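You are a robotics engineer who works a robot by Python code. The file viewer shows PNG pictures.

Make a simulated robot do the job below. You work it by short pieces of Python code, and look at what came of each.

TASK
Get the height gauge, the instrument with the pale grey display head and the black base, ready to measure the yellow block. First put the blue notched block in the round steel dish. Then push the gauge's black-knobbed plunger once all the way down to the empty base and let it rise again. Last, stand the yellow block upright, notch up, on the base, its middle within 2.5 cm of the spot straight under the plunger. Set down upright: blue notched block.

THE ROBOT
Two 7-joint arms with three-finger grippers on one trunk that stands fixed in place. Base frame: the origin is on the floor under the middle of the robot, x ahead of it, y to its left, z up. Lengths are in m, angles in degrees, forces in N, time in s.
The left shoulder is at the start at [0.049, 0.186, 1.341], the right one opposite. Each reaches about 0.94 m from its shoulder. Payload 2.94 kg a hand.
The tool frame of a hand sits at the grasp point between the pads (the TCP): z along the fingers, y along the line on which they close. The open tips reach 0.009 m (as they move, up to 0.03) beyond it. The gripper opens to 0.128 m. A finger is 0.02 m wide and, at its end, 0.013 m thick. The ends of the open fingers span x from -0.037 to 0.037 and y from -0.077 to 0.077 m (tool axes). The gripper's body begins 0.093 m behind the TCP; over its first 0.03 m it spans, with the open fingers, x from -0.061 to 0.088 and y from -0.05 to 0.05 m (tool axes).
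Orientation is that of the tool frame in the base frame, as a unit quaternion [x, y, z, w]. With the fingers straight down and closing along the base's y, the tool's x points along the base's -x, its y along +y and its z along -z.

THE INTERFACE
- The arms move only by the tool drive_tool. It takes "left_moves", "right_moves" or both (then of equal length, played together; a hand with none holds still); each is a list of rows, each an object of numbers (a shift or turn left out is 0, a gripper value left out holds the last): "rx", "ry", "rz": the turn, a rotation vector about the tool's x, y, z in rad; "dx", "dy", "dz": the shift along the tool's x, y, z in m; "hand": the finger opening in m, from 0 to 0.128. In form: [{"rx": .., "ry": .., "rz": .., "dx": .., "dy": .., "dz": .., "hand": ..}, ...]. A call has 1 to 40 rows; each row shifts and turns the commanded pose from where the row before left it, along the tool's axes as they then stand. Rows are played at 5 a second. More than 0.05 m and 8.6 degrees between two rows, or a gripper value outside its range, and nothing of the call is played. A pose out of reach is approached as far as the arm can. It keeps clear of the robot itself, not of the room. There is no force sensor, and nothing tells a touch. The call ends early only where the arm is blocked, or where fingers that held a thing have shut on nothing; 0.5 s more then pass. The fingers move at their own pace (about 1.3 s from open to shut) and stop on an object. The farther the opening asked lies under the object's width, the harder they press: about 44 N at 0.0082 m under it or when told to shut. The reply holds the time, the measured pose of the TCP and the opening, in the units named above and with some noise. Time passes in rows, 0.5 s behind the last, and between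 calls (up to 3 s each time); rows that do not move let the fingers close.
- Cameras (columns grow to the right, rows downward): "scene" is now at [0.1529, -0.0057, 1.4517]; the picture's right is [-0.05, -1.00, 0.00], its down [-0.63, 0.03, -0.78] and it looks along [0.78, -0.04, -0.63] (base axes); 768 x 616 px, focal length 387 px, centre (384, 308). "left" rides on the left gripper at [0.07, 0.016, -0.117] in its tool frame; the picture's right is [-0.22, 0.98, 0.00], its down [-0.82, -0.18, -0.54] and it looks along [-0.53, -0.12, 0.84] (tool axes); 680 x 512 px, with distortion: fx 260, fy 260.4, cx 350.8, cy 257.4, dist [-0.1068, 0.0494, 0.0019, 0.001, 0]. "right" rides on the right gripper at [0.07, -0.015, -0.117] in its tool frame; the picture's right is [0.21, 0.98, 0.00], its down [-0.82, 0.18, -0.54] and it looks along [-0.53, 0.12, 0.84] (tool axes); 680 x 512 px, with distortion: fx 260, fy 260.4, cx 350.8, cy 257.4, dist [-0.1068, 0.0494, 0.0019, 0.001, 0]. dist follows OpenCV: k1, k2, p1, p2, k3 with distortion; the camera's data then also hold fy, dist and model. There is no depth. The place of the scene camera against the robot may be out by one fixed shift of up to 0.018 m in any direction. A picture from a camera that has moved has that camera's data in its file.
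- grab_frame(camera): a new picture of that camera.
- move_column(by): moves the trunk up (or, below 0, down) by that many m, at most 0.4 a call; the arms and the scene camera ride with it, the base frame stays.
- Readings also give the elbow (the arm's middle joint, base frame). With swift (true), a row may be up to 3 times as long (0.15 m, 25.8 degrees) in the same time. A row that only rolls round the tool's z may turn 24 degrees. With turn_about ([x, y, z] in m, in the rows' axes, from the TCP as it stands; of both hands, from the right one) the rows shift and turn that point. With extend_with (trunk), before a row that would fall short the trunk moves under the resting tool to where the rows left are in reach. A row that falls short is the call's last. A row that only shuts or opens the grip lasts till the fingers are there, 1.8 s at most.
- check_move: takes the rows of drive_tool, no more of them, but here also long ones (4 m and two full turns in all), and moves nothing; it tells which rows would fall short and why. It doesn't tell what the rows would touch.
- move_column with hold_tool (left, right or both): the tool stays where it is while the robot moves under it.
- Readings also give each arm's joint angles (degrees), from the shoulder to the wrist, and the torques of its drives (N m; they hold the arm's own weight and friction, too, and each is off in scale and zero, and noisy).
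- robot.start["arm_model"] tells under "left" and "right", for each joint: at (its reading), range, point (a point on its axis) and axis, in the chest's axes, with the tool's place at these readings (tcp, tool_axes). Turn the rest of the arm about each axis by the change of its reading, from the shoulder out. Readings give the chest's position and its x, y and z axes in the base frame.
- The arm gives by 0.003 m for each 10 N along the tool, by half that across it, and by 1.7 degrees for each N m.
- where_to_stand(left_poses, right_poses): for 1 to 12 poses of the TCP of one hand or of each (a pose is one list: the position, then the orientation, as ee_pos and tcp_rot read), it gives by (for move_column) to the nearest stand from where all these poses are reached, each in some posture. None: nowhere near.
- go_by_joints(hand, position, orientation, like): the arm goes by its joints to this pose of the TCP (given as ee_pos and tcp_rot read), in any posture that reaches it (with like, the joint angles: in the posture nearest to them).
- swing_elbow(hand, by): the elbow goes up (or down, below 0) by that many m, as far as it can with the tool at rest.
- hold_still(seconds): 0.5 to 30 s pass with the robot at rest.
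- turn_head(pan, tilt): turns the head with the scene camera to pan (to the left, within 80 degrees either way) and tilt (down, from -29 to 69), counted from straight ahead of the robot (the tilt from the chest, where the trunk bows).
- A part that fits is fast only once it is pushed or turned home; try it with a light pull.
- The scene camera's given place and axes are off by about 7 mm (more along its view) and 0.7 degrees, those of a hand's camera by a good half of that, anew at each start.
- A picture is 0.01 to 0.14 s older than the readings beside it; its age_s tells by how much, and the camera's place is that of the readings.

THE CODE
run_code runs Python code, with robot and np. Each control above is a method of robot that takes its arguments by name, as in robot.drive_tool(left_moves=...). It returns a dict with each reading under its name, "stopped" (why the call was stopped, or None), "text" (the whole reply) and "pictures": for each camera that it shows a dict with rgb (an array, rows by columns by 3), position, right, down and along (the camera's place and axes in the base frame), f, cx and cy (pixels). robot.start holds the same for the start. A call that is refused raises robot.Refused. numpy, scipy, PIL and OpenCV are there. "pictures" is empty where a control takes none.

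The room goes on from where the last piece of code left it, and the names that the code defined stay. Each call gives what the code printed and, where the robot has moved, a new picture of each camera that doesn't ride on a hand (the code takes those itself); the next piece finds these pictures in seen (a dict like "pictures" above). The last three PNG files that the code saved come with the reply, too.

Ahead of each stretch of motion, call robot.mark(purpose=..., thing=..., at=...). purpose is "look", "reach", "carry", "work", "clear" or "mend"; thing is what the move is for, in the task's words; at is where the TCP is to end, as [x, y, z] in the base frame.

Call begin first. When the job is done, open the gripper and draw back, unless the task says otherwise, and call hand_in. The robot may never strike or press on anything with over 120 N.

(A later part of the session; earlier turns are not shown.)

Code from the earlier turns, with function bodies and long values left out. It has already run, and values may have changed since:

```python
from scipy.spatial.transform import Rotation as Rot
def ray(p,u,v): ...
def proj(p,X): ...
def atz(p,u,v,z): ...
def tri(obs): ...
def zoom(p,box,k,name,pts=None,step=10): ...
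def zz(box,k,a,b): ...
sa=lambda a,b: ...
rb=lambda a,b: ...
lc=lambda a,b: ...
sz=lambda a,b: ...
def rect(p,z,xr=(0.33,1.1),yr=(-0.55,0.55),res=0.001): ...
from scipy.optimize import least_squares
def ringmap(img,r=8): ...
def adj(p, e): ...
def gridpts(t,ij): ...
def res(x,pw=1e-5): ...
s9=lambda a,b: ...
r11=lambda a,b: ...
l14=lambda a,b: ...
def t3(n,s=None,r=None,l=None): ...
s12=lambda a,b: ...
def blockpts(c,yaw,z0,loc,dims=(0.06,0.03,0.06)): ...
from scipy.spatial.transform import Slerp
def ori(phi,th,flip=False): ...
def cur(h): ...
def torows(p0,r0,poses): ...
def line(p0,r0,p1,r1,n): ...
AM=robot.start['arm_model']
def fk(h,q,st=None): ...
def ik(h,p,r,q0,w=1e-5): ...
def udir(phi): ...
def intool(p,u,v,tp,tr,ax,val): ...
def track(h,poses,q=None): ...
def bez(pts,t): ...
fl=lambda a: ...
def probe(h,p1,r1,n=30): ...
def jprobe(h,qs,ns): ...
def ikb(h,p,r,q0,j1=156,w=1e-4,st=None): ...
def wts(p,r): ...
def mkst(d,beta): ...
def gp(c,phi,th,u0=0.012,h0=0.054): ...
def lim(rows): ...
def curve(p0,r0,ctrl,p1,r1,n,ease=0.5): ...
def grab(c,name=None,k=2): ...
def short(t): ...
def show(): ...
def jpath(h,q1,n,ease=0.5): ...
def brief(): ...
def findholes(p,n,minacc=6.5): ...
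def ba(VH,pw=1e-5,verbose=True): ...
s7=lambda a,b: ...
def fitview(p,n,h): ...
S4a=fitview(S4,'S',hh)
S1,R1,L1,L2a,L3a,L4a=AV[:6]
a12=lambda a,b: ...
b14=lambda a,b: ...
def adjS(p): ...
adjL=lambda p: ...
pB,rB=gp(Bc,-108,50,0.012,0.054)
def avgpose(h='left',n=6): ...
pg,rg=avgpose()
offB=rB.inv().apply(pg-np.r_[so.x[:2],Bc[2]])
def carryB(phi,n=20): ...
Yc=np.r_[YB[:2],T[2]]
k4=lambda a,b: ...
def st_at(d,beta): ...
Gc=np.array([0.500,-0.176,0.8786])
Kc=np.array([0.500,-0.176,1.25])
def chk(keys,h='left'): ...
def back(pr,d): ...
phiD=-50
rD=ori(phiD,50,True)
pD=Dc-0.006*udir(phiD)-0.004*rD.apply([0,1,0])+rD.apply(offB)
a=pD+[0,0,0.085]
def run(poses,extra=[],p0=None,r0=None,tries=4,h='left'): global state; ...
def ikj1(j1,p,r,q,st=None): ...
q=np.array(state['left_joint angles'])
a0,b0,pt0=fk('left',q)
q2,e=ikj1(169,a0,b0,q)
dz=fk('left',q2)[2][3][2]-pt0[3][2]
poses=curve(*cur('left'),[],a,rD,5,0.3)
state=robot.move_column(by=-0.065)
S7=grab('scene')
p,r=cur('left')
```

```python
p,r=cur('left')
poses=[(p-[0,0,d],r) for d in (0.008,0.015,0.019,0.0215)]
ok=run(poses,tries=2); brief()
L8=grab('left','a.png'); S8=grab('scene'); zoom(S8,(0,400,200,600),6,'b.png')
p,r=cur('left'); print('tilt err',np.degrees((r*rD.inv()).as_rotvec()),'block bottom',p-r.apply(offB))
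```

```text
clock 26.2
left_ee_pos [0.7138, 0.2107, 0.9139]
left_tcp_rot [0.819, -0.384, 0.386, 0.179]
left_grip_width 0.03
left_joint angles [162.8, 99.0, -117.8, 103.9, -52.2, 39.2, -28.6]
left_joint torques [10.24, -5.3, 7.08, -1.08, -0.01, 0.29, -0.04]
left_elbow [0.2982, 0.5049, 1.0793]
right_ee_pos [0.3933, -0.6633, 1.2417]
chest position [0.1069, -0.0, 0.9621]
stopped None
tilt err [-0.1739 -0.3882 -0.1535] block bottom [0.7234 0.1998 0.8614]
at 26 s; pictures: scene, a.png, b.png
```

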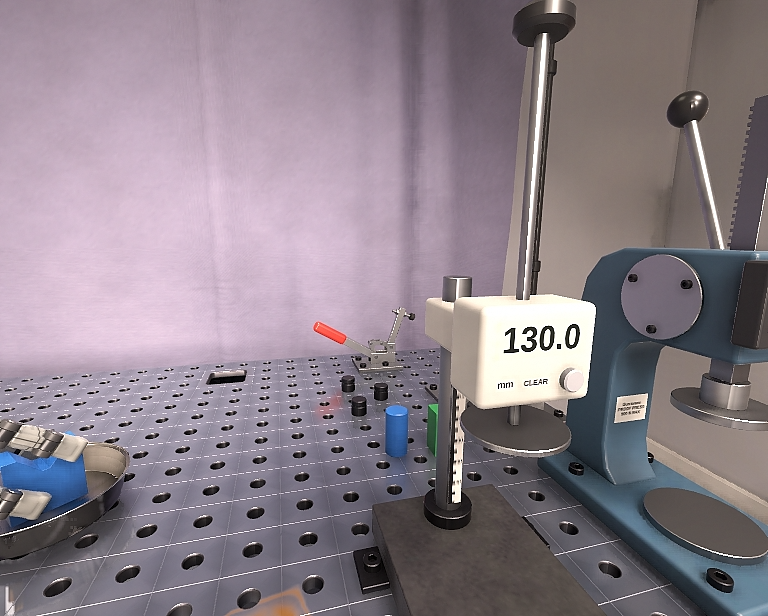

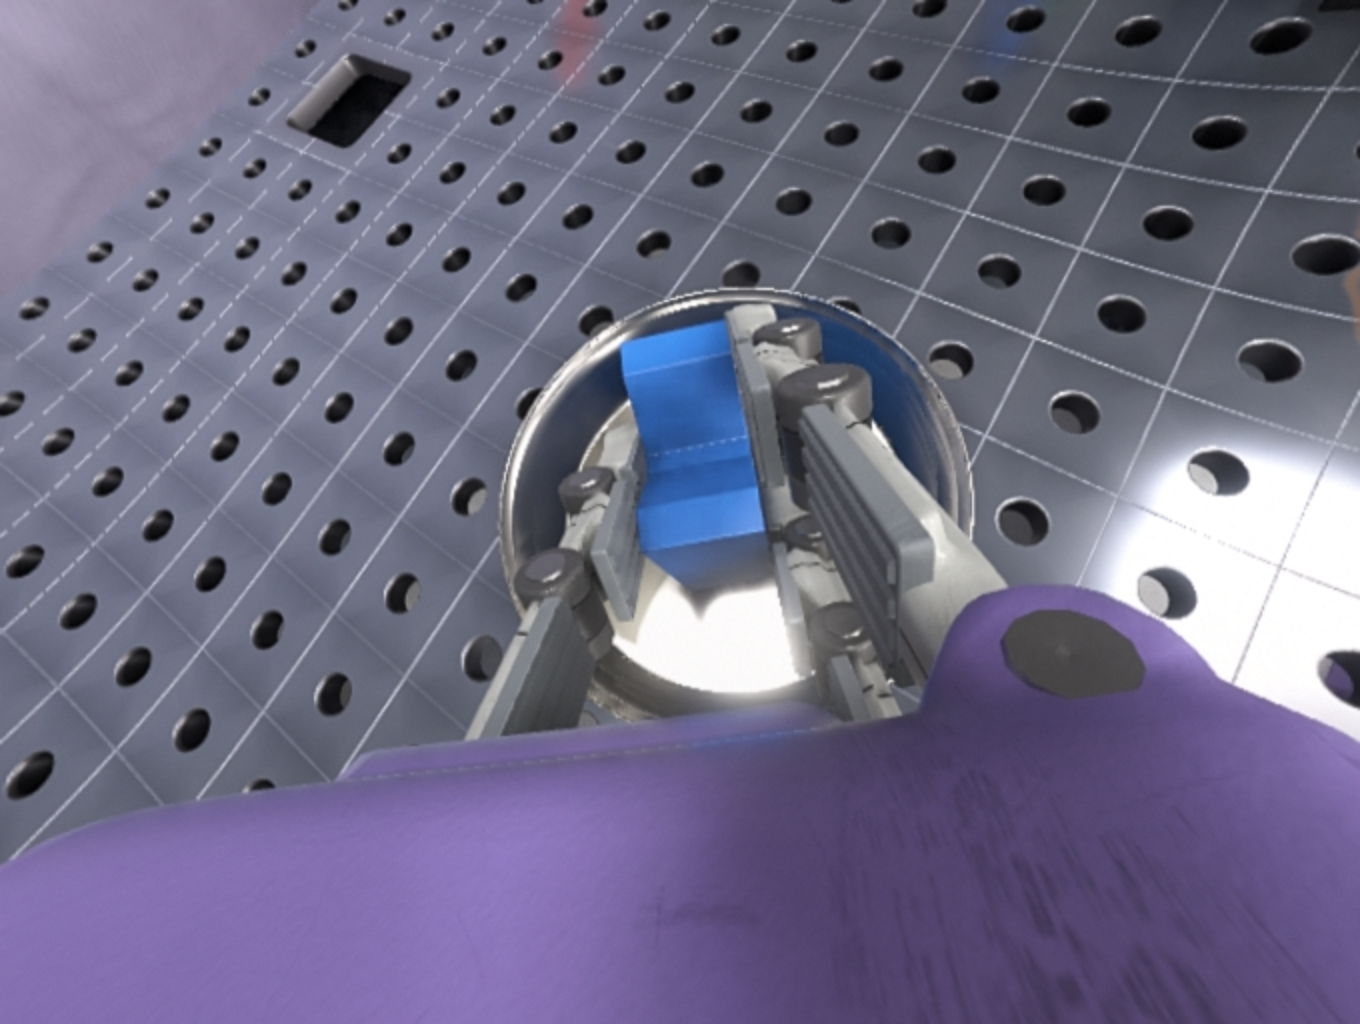

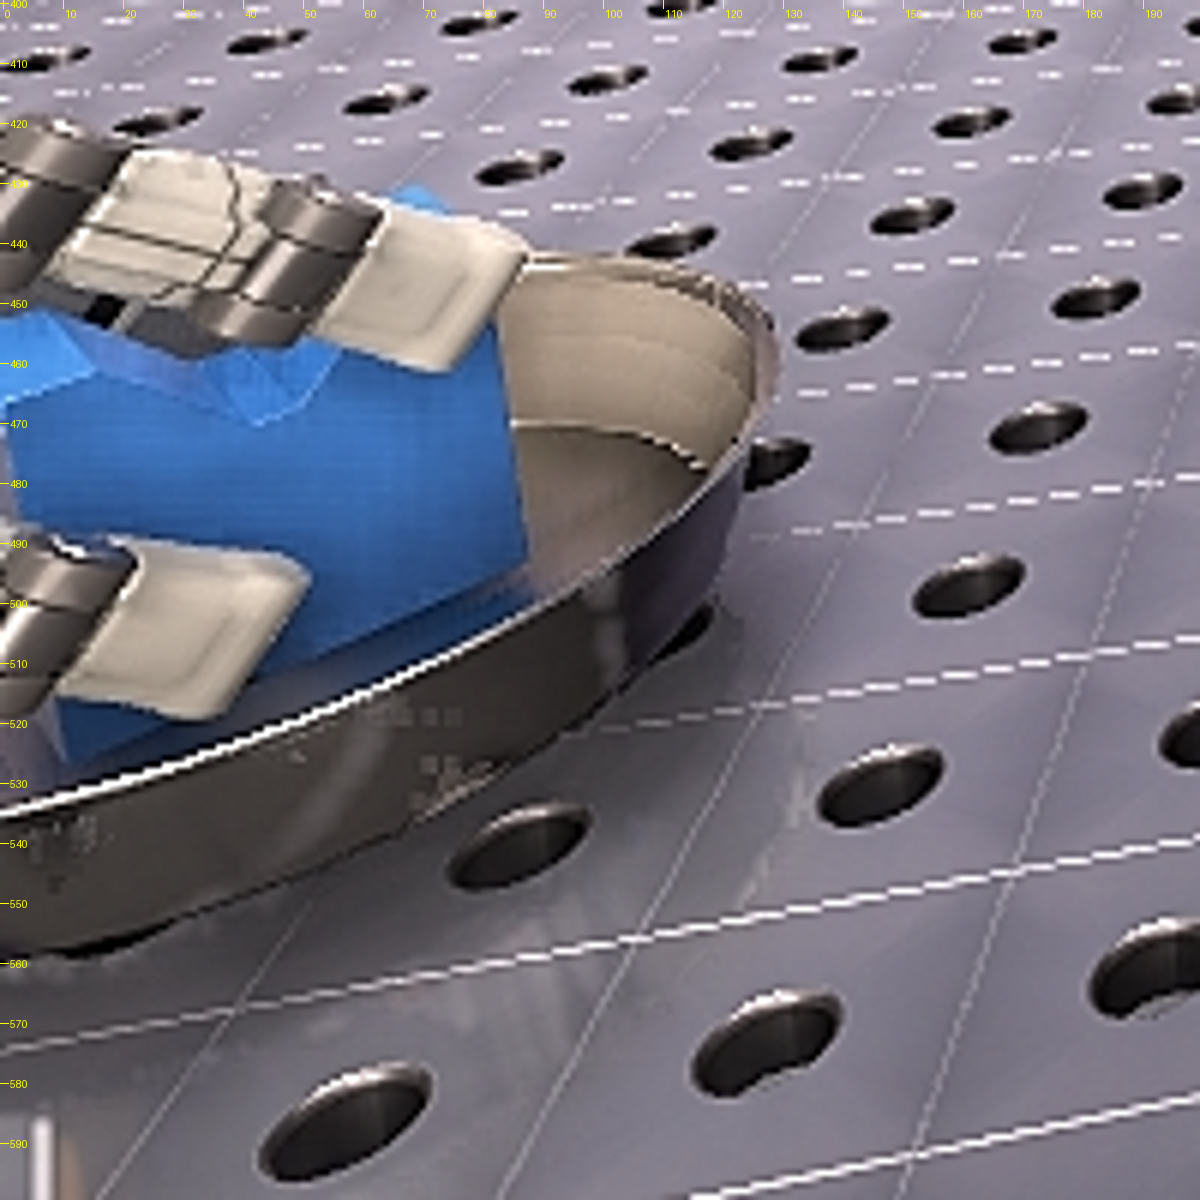

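```python
S7a=adjS(S7)
print('rod',tri([(S1,*sz(461,592)),(R1,*rb(277,389)),(L1,*lc(218,468)),(S4a,*k4(299,1033)),(L3a,152.5,203),(S7a,523.5,298.5)]))
def oncyl(p,u,v,c,rad):
    o,d=ray(p,u,v); t=(np.linalg.norm(c[:2]-o[:2])-rad)/np.linalg.norm(d[:2]); return o+t*d
print('knob top',oncyl(S4a,*k4(365,76),Kc,0.0125),'bottom',oncyl(S4a,*k4(355,171),Kc,0.0),'sides',oncyl(S4a,*k4(254,135),Kc,0),oncyl(S4a,*k4(469,125),Kc,0))
print('top from above',atz(S1,*zz((500,220),14,400,250),1.2505))
Kc=np.array([0.500,-0.176,1.2505])
rK=ori(-70,55,True); tipK=np.array([-0.036,0.0065,0.029])
pK=Kc-rK.apply(tipK); print(pK)
p,r=cur('left'); p1=p+[0,0,0.075]+0.02*udir(phiD)
posesA=curve(p,r,[],p1,rD,3,0.0); posesB=curve(p1,rD,[p1+[-0.03,0.02,0.2],pK+[0.03,0.12,0.09]],pK+[0,0,0.03],rK,17,0.5)
rows=torows(p,r,posesA+posesB+line(pK+[0,0,0.03],rK,pK-[0,0,.135],rK,12)); print(lim(rows),short(robot.check_move(left_moves=rows)['text']))
for t,ps in zip(track('left',posesA+posesB),posesA+posesB): print(np.round(t[0]),round(t[1],4),t[2],ps[0]+ps[1].apply(tipK))
```

```text
rod (array([ 0.4998, -0.1757,  1.0929]), [array([-0.8, -0.1]), array([-0.7,  0.2]), array([-0.1,  0.1]), array([-0.9, -0.3]), array([ 0.4, -1.4]), array([-0.9, -0.3])])
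knob top [ 0.4889 -0.1702  1.2494] bottom [ 0.4997 -0.1764  1.2375] sides [ 0.5078 -0.1628  1.2434] [ 0.4905 -0.19    1.2437]
top from above [ 0.4998 -0.1754  1.2505]
[ 0.505  -0.1709  1.2966]
(np.float64(0.0457), np.float64(1.51)) every row is in reach
[ 165.  100. -117.  103.  -52.   43.  -27.] 0.0 [0.2905 0.5074 1.0815] [0.7041 0.2123 0.8927]
[ 168.  100. -115.  102.  -52.   47.  -26.] 0.0 [0.2861 0.5084 1.084 ] [0.6998 0.2174 0.9177]
[ 170.  101. -114.  100.  -52.   51.  -25.] 0.0 [0.283  0.5086 1.0869] [0.6954 0.2226 0.9427]
[ 170.  100. -111.   99.  -51.   54.  -25.] 0.0 [0.2832 0.5078 1.0892] [0.6919 0.2235 0.9637]
[ 170.  100. -108.   97.  -51.   58.  -25.] 0.0 [0.2848 0.5058 1.0928] [0.6864 0.2214 0.9902]
[ 170.   99. -103.   96.  -50.   62.  -23.] 0.0 [0.2884 0.5023 1.0983] [0.6787 0.215  1.0205]
[170.  97. -99.  94. -50.  65. -21.] 0.0 [0.2941 0.4967 1.1059] [0.6689 0.2033 1.0533]
[170.  95. -94.  92. -50.  69. -18.] 0.0 [0.3022 0.4888 1.1153] [0.657  0.1862 1.087 ]
[170.  92. -89.  91. -50.  72. -15.] 0.0 [0.3123 0.4781 1.1263] [0.6435 0.164  1.1204]
[170.  89. -84.  89. -50.  75. -12.] 0.0 [0.3243 0.4644 1.1386] [0.6288 0.1375 1.1525]
[170.  85. -79.  87. -51.  77.  -8.] 0.0 [0.3377 0.4474 1.1517] [0.6132 0.1074 1.1826]
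[170.  80. -74.  85. -52.  79.  -4.] 0.0 [0.3519 0.4268 1.165 ] [0.5972 0.0745 1.21  ]
[170.  75. -69.  83. -54.  81.  -0.] 0.0 [0.3661 0.4029 1.178 ] [0.5811 0.0397 1.2343]
[170.  70. -65.  81. -56.  82.   3.] 0.0 [0.3796 0.3762 1.1899] [0.5653 0.0039 1.2549]
[170.  65. -61.  79. -59.  83.   6.] 0.0 [0.3915 0.3477 1.2001] [ 0.5502 -0.0321  1.2714]
[170.  60. -57.  77. -62.  84.   9.] 0.0 [0.4013 0.319  1.2082] [ 0.5362 -0.0673  1.2831]
[170.  55. -54.  76. -64.  84.  11.] 0.0 [0.4087 0.2922 1.2139] [ 0.5238 -0.1007  1.2899]
[170.  52. -53.  75. -66.  84.  13.] 0.0 [0.4138 0.2698 1.2174] [ 0.5133 -0.1309  1.2913]
[170.  49. -53.  75. -67.  82.  14.] 0.0 [0.4169 0.2538 1.219 ] [ 0.5053 -0.1565  1.2876]
[170.  47. -53.  76. -68.  81.  16.] 0.0 [0.42   0.2437 1.2182] [ 0.5    -0.176   1.2805]
at 26 s; pictures: scene
```

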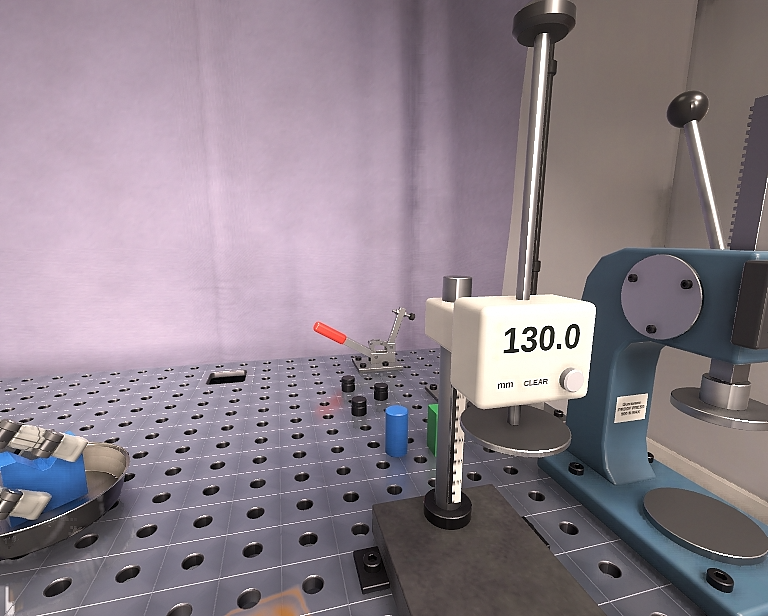

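```python
p,r=cur('left'); d=r.inv().apply([0,0,0.004])
rows=[dict(dx=float(d[0]),dy=float(d[1]),dz=float(d[2])),{'hand':0.058}]+torows(p,r,curve(p,r,[],p1,r,4,0.3))
robot.mark(purpose='clear',thing='blue notched block',at=fl(p1))
state=robot.drive_tool(left_moves=rows); brief()
L9=grab('left','a.png')
if not state['stopped']:
    p,r=cur('left')
    posesB=curve(p,r,[p+[-0.04,-0.02,0.17],pK+[0.03,0.12,0.07]],pK+[0,0,0.025],rK,17,0.5)
    posesB=[(a_,b_,max(0.0,0.058-0.006*max(0,i-1))) for i,(a_,b_) in enumerate(posesB)]
    robot.mark(purpose='reach',thing='black-knobbed plunger',at=fl(pK))
    ok=run(posesB,tries=2); brief()
    L10=grab('left','b.png')
```

```text
clock 28.2
left_ee_pos [0.7022, 0.2255, 0.9892]
left_tcp_rot [0.822, -0.383, 0.383, 0.179]
left_grip_width 0.058
left_joint angles [160.9, 100.8, -104.0, 100.3, -53.5, 52.3, -24.2]
left_joint torques [15.19, -4.82, 11.38, -3.58, 0.63, -1.32, 0.03]
left_elbow [0.2889, 0.5135, 1.0794]
right_ee_pos [0.3943, -0.6628, 1.2415]
chest position [0.1066, 0.0008, 0.9629]
stopped None
clock 32.2
left_ee_pos [0.5046, -0.1746, 1.3155]
left_tcp_rot [0.726, -0.509, 0.38, 0.265]
left_grip_width 0.0
left_joint angles [163.0, 42.7, -40.8, 78.3, -78.0, 86.9, 19.1]
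left_joint torques [19.67, 4.88, 7.2, -3.16, -0.55, -1.44, 0.02]
left_elbow [0.4485, 0.2202, 1.1909]
right_ee_pos [0.3941, -0.6625, 1.2418]
chest position [0.1067, 0.0011, 0.9627]
stopped None
at 32 s; pictures: scene, a.png, b.png
```

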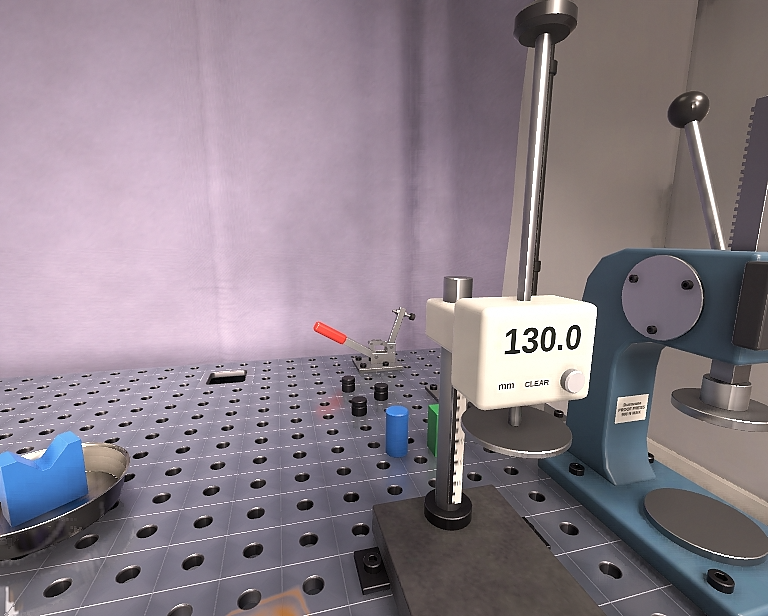

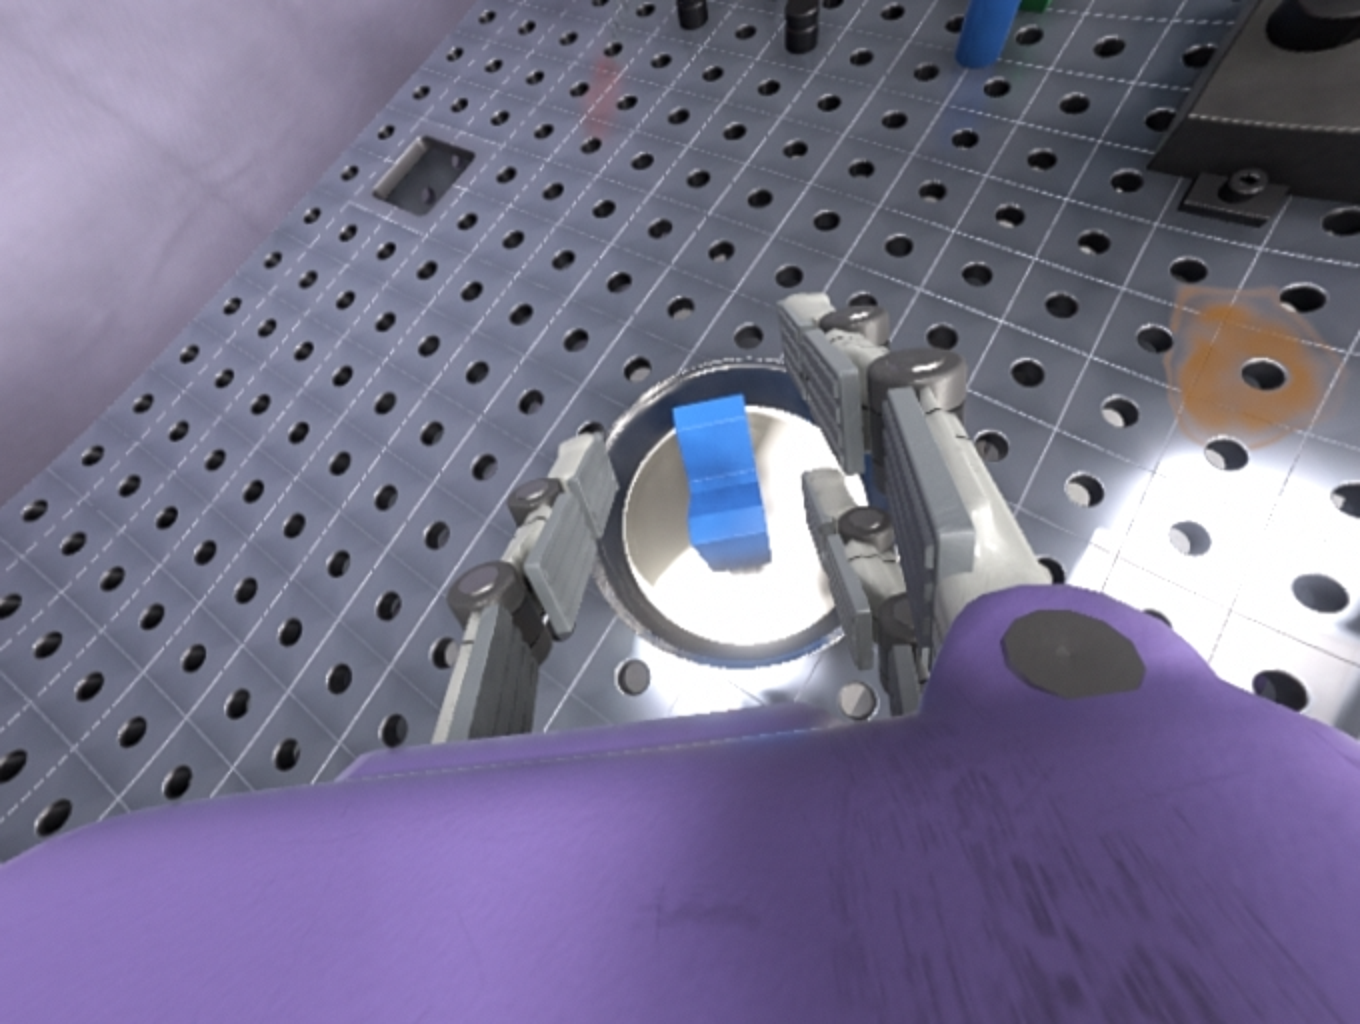

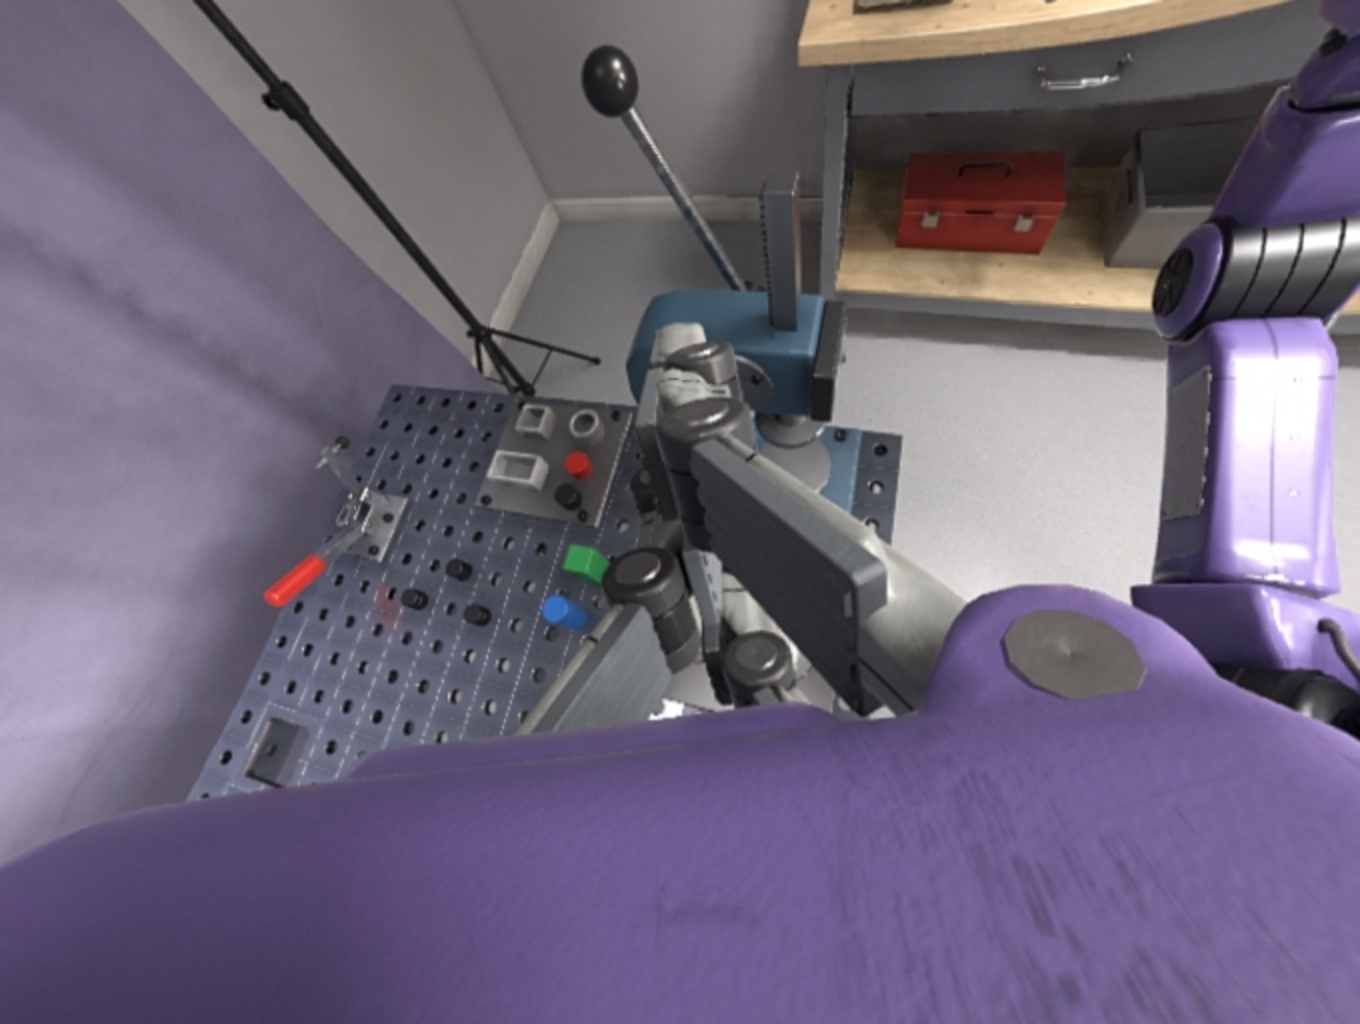

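```python
L10a=adjL(L10); p,r=cur('left'); print('tip',p+r.apply(tipK))
ring=[Kc+[0.0163*np.cos(t),0.0163*np.sin(t),-0.004] for t in np.linspace(0,6.28,24)]
im=dict(L10); im['rgb']=(255*(L10['rgb']/255.)**0.6).astype(np.uint8)
zoom(im,(295,220,405,320),10,'a.png',pts=np.r_[proj(L10a,ring),proj(L10a,[p+r.apply(tipK),p+r.apply([-0.017,0,0.029]),p+r.apply([-0.017,0.013,0.029])])])
poses=[(pK+[0,0,z],rK) for z in (0.008,0.0,-0.012,-0.028,-0.045,-0.062,-0.079,-0.095,-0.109,-0.12,-0.127,-0.132)]
print(short(robot.check_move(left_moves=torows(p,r,poses))['text']),[np.round(t[0][0],1) for t in track('left',poses)])
```

```text
tip [ 0.4997 -0.1798  1.2694]
every row is in reach [np.float64(161.4), np.float64(160.5), np.float64(159.0), np.float64(157.2), np.float64(155.2), np.float64(153.3), np.float64(151.5), np.float64(149.7), np.float64(148.2), np.float64(147.1), np.float64(146.3), np.float64(145.8)]
at 34 s; pictures: scene, a.png
```

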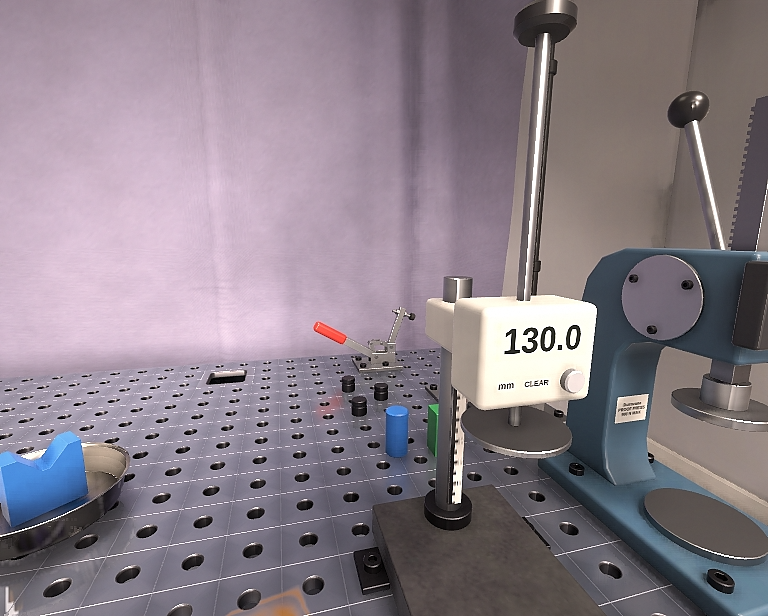

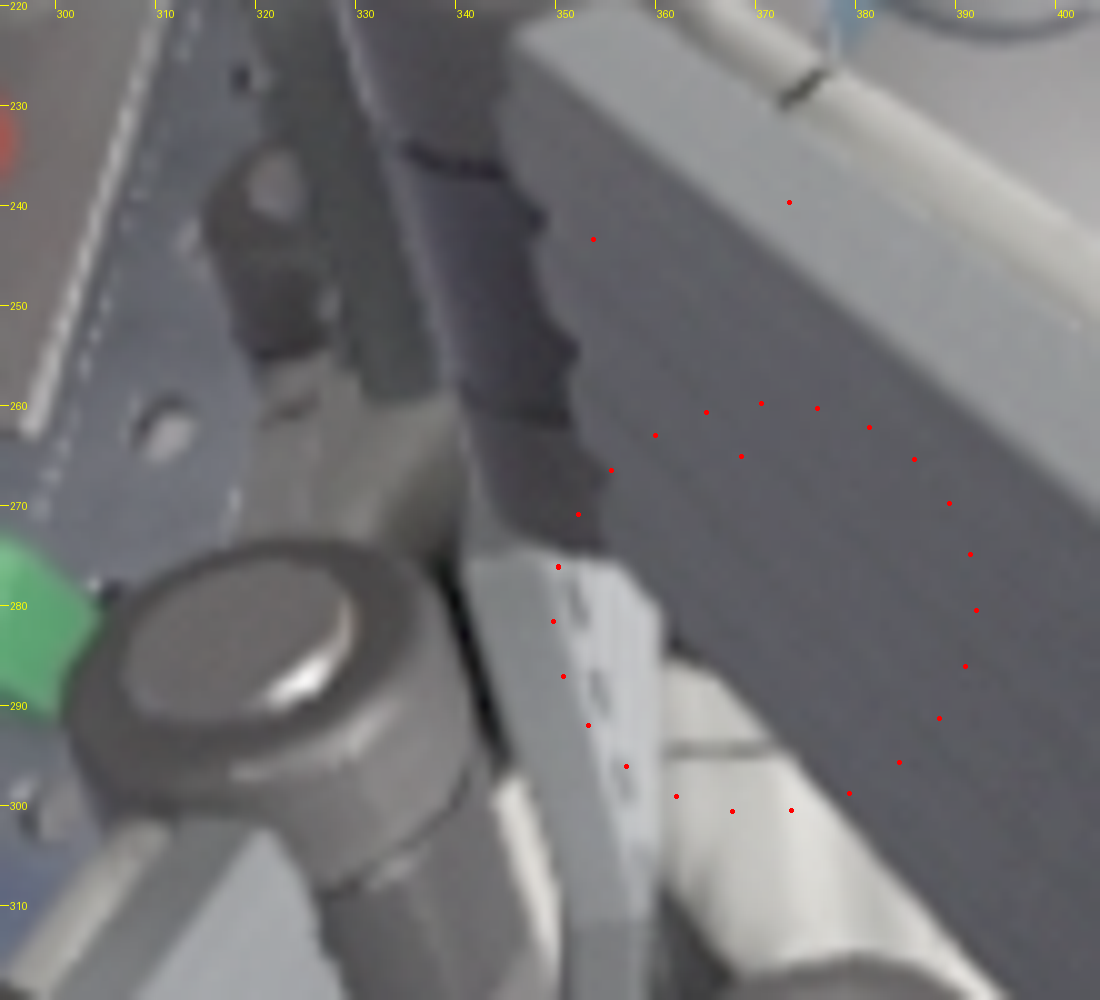

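```python
poses=[(pK+[0,0,z],rK) for z in (0.008,0.0,-0.012,-0.028,-0.045,-0.062,-0.079,-0.095,-0.109,-0.121,-0.129,-0.134)]
robot.mark(purpose='work',thing='black-knobbed plunger',at=fl(poses[-1][0]))
ok=run(poses,tries=2); brief(); print(poses[-1][0])
S11=grab('scene'); zoom(S11,(380,100,660,616),2,'a.png',step=20); L11=grab('left','b.png')
```

```text
0 stopped in row 4 (left hand): the arm was blocked (arm near the robot's body); the commanded pose is now the measured one [0.5047, -0.168, 1.2974] [161.8, 45.7, -43.2, 82.6, -75.8, 84.2, 20.4]
1 stopped in row 2 (left hand): the arm was blocked (arm near the robot's body); the commanded pose is now the measured one [0.5042, -0.168, 1.2969] [161.7, 45.7, -43.1, 82.8, -75.8, 84.2, 20.5]
clock 36.4
left_ee_pos [0.5042, -0.168, 1.2969]
left_tcp_rot [0.728, -0.508, 0.377, 0.264]
left_grip_width 0.0
left_joint angles [161.7, 45.7, -43.1, 82.8, -75.8, 84.2, 20.5]
left_joint torques [19.12, 4.3, 7.18, -3.61, -0.56, -1.48, 0.09]
left_elbow [0.4492, 0.2369, 1.1825]
right_ee_pos [0.3942, -0.6627, 1.2417]
chest position [0.1064, 0.0009, 0.9634]
stopped stopped in row 2 (left hand): the arm was blocked (arm near the robot's body); the commanded pose is now the measured one
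[ 0.505  -0.1709  1.1626]
at 37 s; pictures: scene, a.png, b.png
```

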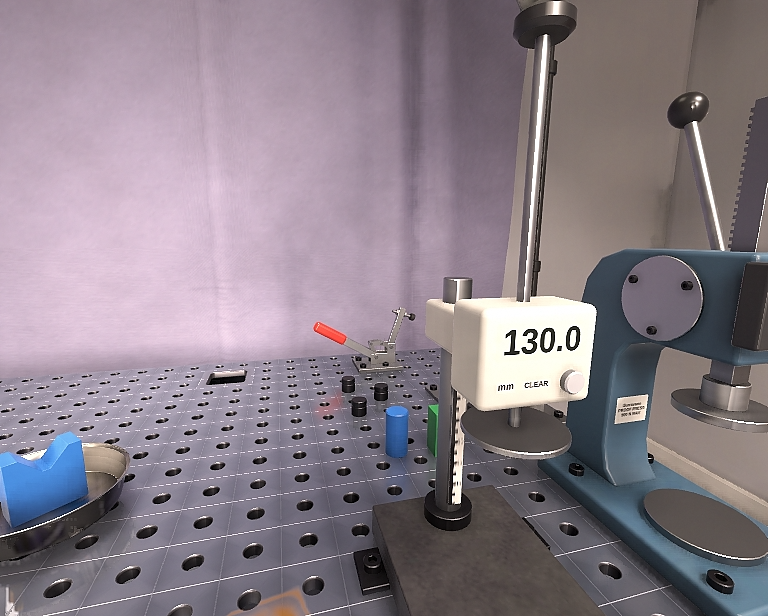

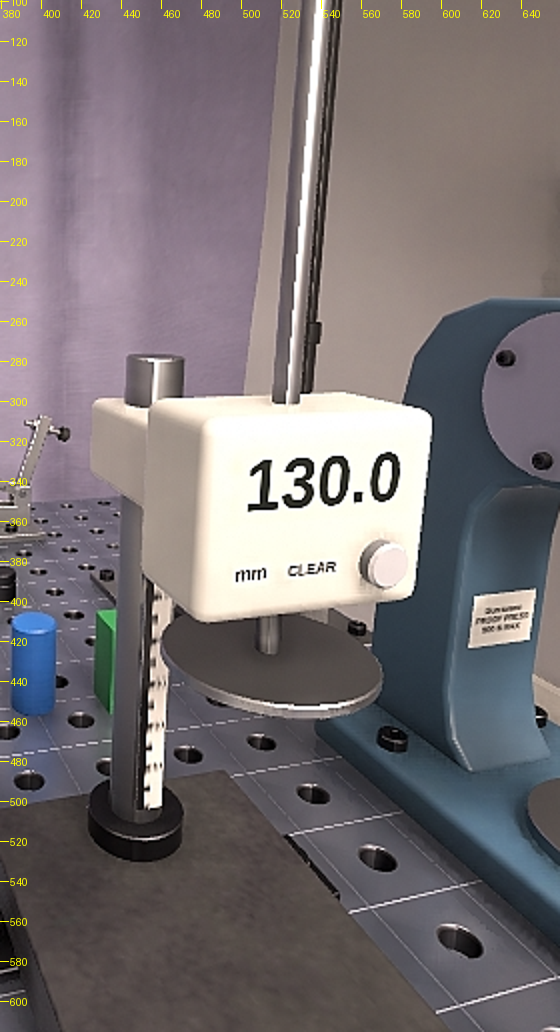

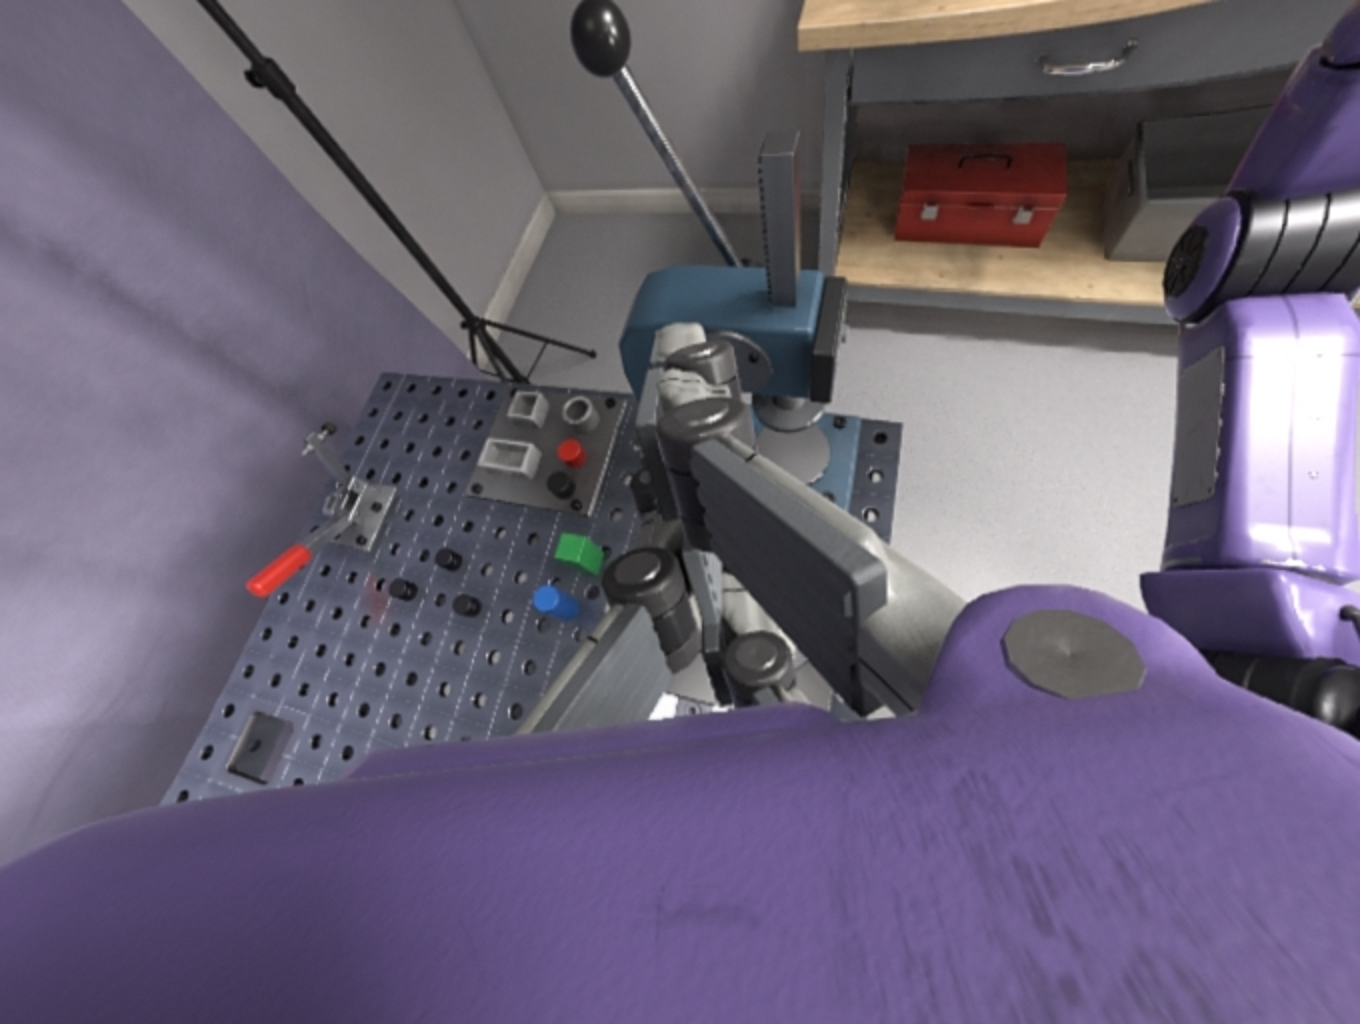

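```python
zoom(S11,(480,0,620,70),8,'a.png')
q=np.array(state['left_joint angles']); a0,b0,pt0=fk('left',q)
for j in (165,167,169):
    q2,e=ikj1(j,a0,b0,q); print(np.round(q2),e,fk('left',q2)[2][3]-pt0[3])
q2,_=ikj1(168,a0,b0,q)
for phi,th in ((-70,55),(-70,40),(-70,30),(-55,55),(-55,40),(-45,40),(-85,40),(-55,30)):
    r1=ori(phi,th,True); sl=Slerp([0,1],Rot.concatenate([rK,r1]))
    poses=[(Kc-[0,0,0.134*t]-sl(t).apply(tipK),sl(t)) for t in np.linspace(0,1,9)[1:]]
    tr=track('left',poses,q2); print(phi,th,[round(t[0][0],1) for t in tr[1::2]],np.round(tr[-1][0]))
```

```text
[165.  49. -50.  83. -71.  80.  19.] 3.0018729198775113e-12 [-0.0132  0.0146  0.0137]
[167.  50. -54.  83. -68.  78.  18.] 4.1695518542738657e-10 [-0.0212  0.0217  0.0214]
[169.  51. -57.  83. -66.  75.  17.] 8.006602774747835e-09 [-0.0291  0.0278  0.0287]
-70 55 [np.float64(164.7), np.float64(161.8), np.float64(159.0), np.float64(156.3)] [156.  58. -58. 107. -75.  63.  27.]
-70 40 [np.float64(166.4), np.float64(165.0), np.float64(163.6), np.float64(162.3)] [162.  49. -62.  93. -67.  79.  21.]
-70 30 [np.float64(167.5), np.float64(167.0), np.float64(166.4), np.float64(165.7)] [166.  43. -64.  82. -64.  88.  17.]
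-55 55 [np.float64(166.4), np.float64(165.3), np.float64(164.5), np.float64(164.0)] [164.  57. -64. 111. -85.  67.  48.]
-55 40 [np.float64(167.8), np.float64(167.7), np.float64(167.7), np.float64(167.6)] [168.  49. -66.  96. -73.  79.  38.]
-45 40 [np.float64(168.7), np.float64(169.6), np.float64(170.0), np.float64(170.0)] [170.  47. -68.  97. -77.  83.  50.]
-85 40 [np.float64(165.1), np.float64(162.5), np.float64(160.0), np.float64(157.6)] [158.  47. -57.  88. -62.  81.   4.]
-55 30 [np.float64(168.6), np.float64(169.2), np.float64(169.4), np.float64(169.3)] [169.  43. -68.  85. -68.  89.  33.]
at 37 s; pictures: a.png
```

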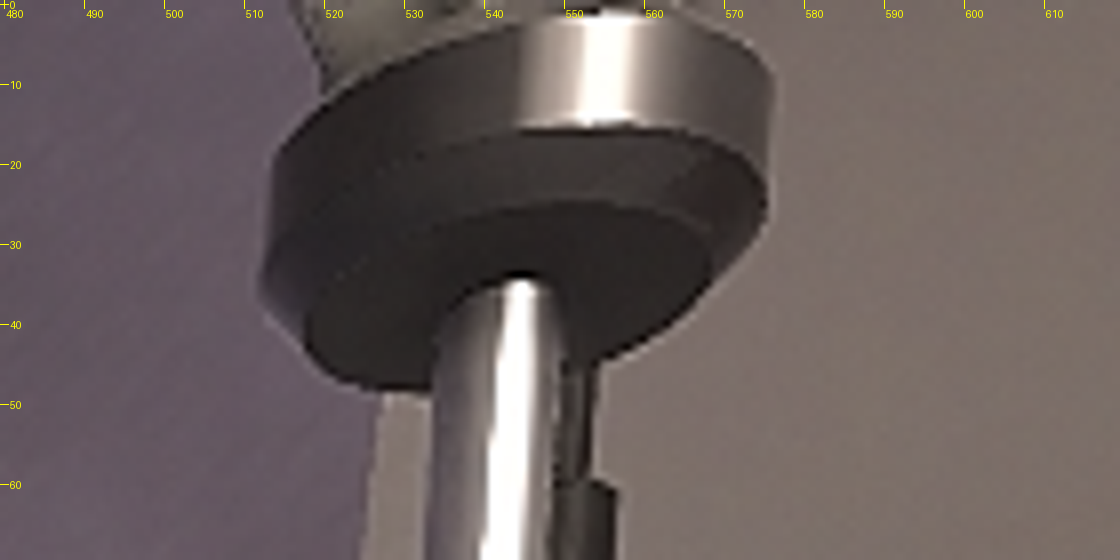

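```python
rK2=ori(-52,42,True)
robot.mark(purpose='work',thing='black-knobbed plunger',at=fl(Kc-[0,0,0.133]-rK2.apply(tipK)))
state=robot.swing_elbow(hand='left',by=0.025); brief()
p,r=cur('left'); tip0=p+r.apply(tipK); tip1=Kc-[0,0,0.133]; print(tip0)
sl=Slerp([0,1],Rot.concatenate([r,rK2]))
poses=[(tip0+(tip1-tip0)*t-sl(t).apply(tipK),sl(t)) for t in (0.07,0.18,0.32,0.47,0.62,0.76,0.88,0.96,1.0)]
ok=run(poses,tries=1); brief(); p,r=cur('left'); print('tip',p+r.apply(tipK))
S11=grab('scene'); zoom(S11,(380,100,660,616),2,'a.png',step=20); L11=grab('left','b.png')
```

```text
clock 37.6
left_ee_pos [0.5052, -0.1692, 1.2969]
left_tcp_rot [0.728, -0.509, 0.375, 0.265]
left_grip_width 0.0
left_joint angles [166.4, 49.7, -52.7, 83.1, -69.0, 78.1, 18.6]
left_joint torques [18.45, 3.9, 8.06, -4.87, -0.49, -1.36, -0.03]
left_elbow [0.427, 0.2563, 1.2043]
right_ee_pos [0.3946, -0.6627, 1.2414]
chest position [0.107, -0.0001, 0.9634]
stopped None
[ 0.4999 -0.1742  1.2508]
clock 39.9
left_ee_pos [0.5103, -0.1769, 1.1641]
left_tcp_rot [0.839, -0.408, 0.324, 0.156]
left_grip_width 0.0
left_joint angles [163.9, 47.9, -59.9, 98.0, -79.4, 83.6, 44.0]
left_joint torques [17.46, 4.1, 7.21, -4.73, -0.01, -0.07, -0.03]
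left_elbow [0.4432, 0.2478, 1.1886]
right_ee_pos [0.394, -0.6626, 1.2417]
chest position [0.1067, 0.0001, 0.9631]
stopped None
tip [ 0.5008 -0.1752  1.1184]
at 40 s; pictures: scene, a.png, b.png
```

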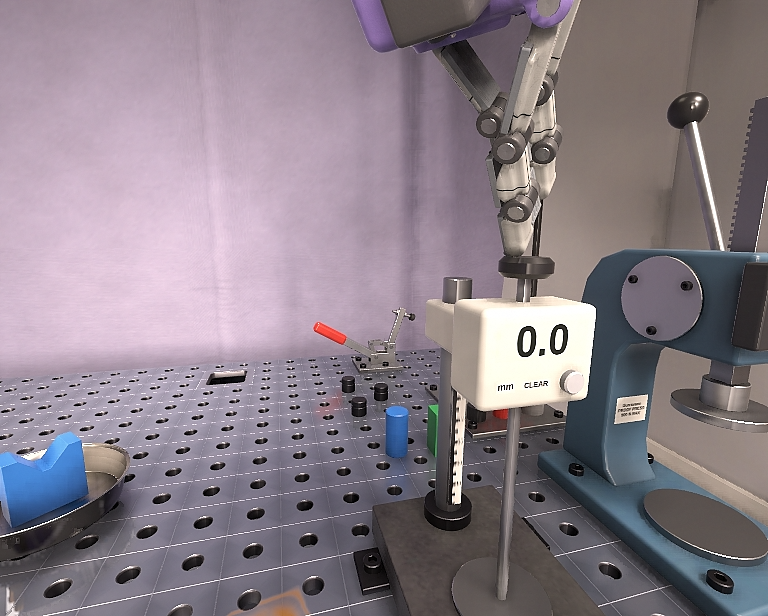

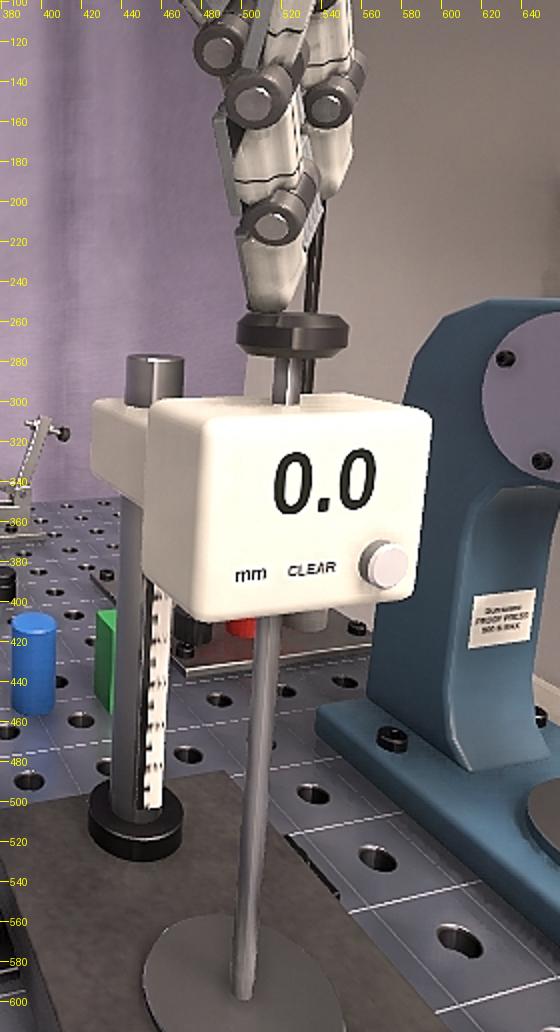

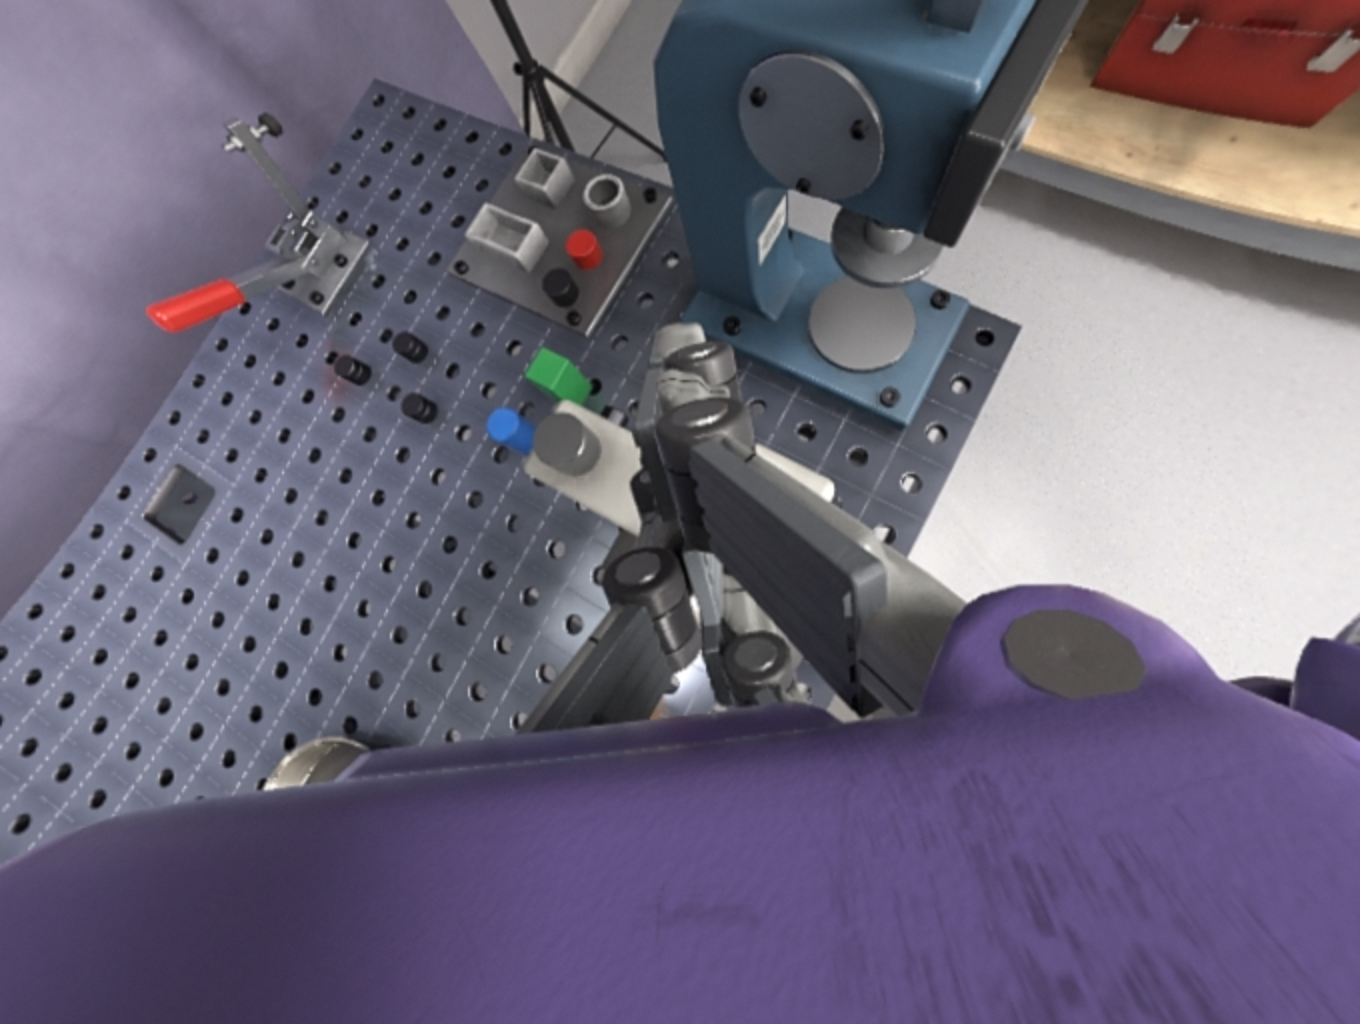

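```python
print('foot',atz(adjS(S11),501.5,597,0.8786+0.004))
for th in (45,50,53,56):
    q,e=ikj1(161,*gp(Yc,-48,th),np.array([160,138,-104,139,-67,54,-16.])); print(th,np.round(q,1),round(e,4),fk('left',q)[2][[3,5]].ravel())
    q,e=ikj1(161,*gp(Gc,-95,th,0.019),np.array([160,65,-105,125,-65,18,-2.])); print('   G',np.round(q,1),round(e,4))
thY=52; pY,rY=gp(Yc,-48,thY,0.012,0.054)
p,r=cur('left'); tip0=p+r.apply(tipK); rK3=ori(-58,54,True); tip1=np.r_[tip0[:2],Kc[2]+0.014]
sl=Slerp([0,1],Rot.concatenate([r,rK3]))
rise=[(tip0+(tip1-tip0)*t-sl(t).apply(tipK),sl(t)) for t in (0.07,0.18,0.32,0.47,0.62,0.76,0.88,1.0)]
ppY=pY+[0,0,0.065]+0.03*udir(-48)
for c in ([[0.55,0.05,1.33],[0.53,0.28,1.2]],[[0.53,0.05,1.32],[0.50,0.25,1.15]]):
    way=curve(*rise[-1],c,ppY,rY,18,0.5); fin=curve(ppY,rY,[],pY,rY,5,0.5)
    rows=torows(p,r,rise+way+fin); print(lim(rows),short(robot.check_move(left_moves=rows)['text']))
for t in track('left',rise+way+fin)[1::2]: print(np.round(t[0]),round(t[1],4),t[2])
```

```text
foot [ 0.498  -0.1762  0.8826]
45 [161.  136.6 -99.2 139.8 -66.   60.9 -11.7] 0.0 [0.0933 0.5466 0.9744 0.3674 0.3745 1.07  ]
   G [161.   62.3 -99.4 116.5 -46.4  36.1 -23.7] 0.0
50 [ 161.   140.1 -101.4  140.6  -65.    56.3  -15.8] 0.0 [0.0745 0.5427 0.9617 0.358  0.3849 1.0547]
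   G [ 161.    64.1 -102.1  118.3  -41.4   30.   -30. ] 0.0
53 [ 161.   142.2 -102.9  141.   -64.1   53.6  -18.5] 0.0 [0.0639 0.5398 0.9543 0.3528 0.3907 1.0449]
   G [ 161.    65.  -103.9  119.3  -37.1   26.5  -35.2] 0.0
56 [ 161.   144.1 -104.4  141.3  -63.    50.9  -21.4] 0.0 [0.0539 0.5367 0.9471 0.3479 0.3961 1.0348]
   G [ 161.    65.7 -105.7  120.2  -31.2   23.1  -41.9] 0.0
(np.float64(0.0446), np.float64(2.0)) every row is in reach
(np.float64(0.0426), np.float64(2.0)) every row is in reach
[165.  48. -59.  96. -79.  84.  42.] 0.0 [0.4387 0.2492 1.1948]
[167.  48. -56.  92. -78.  84.  38.] 0.0 [0.4311 0.249  1.2046]
[169.  48. -55.  87. -78.  84.  34.] 0.0 [0.4234 0.2464 1.2145]
[170.  47. -52.  82. -78.  84.  31.] 0.0 [0.4186 0.2407 1.2212]
[168.  52. -50.  85. -76.  86.  30.] 0.0 [0.4181 0.2744 1.2116]
[166.  60. -48.  90. -73.  88.  28.] 0.0 [0.4127 0.3233 1.1934]
[161.  70. -45.  97. -69.  89.  26.] 0.0 [0.3972 0.3825 1.1638]
[154.  83. -41. 104. -64.  88.  21.] 0.0 [0.3622 0.4463 1.1243]
[144.  98. -39. 111. -57.  82.  13.] 0.0001 [0.2917 0.5057 1.0857]
[139. 117. -47. 119. -48.  72.  -1.] 0.0001 [0.1885 0.5382 1.0646]
[139. 130. -58. 126. -43.  65. -13.] 0.0001 [0.1089 0.5408 1.0475]
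[140. 139. -69. 132. -43.  60. -21.] 0.0 [0.0591 0.5337 1.0318]
[140. 144. -76. 136. -44.  56. -27.] 0.0 [0.0305 0.5262 1.022 ]
[138. 143. -79. 138. -47.  51. -27.] 0.0 [0.0348 0.5272 1.0252]
[136. 141. -84. 140. -51.  45. -27.] 0.0 [0.0443 0.5294 1.0309]
at 42 s; pictures: scene
```

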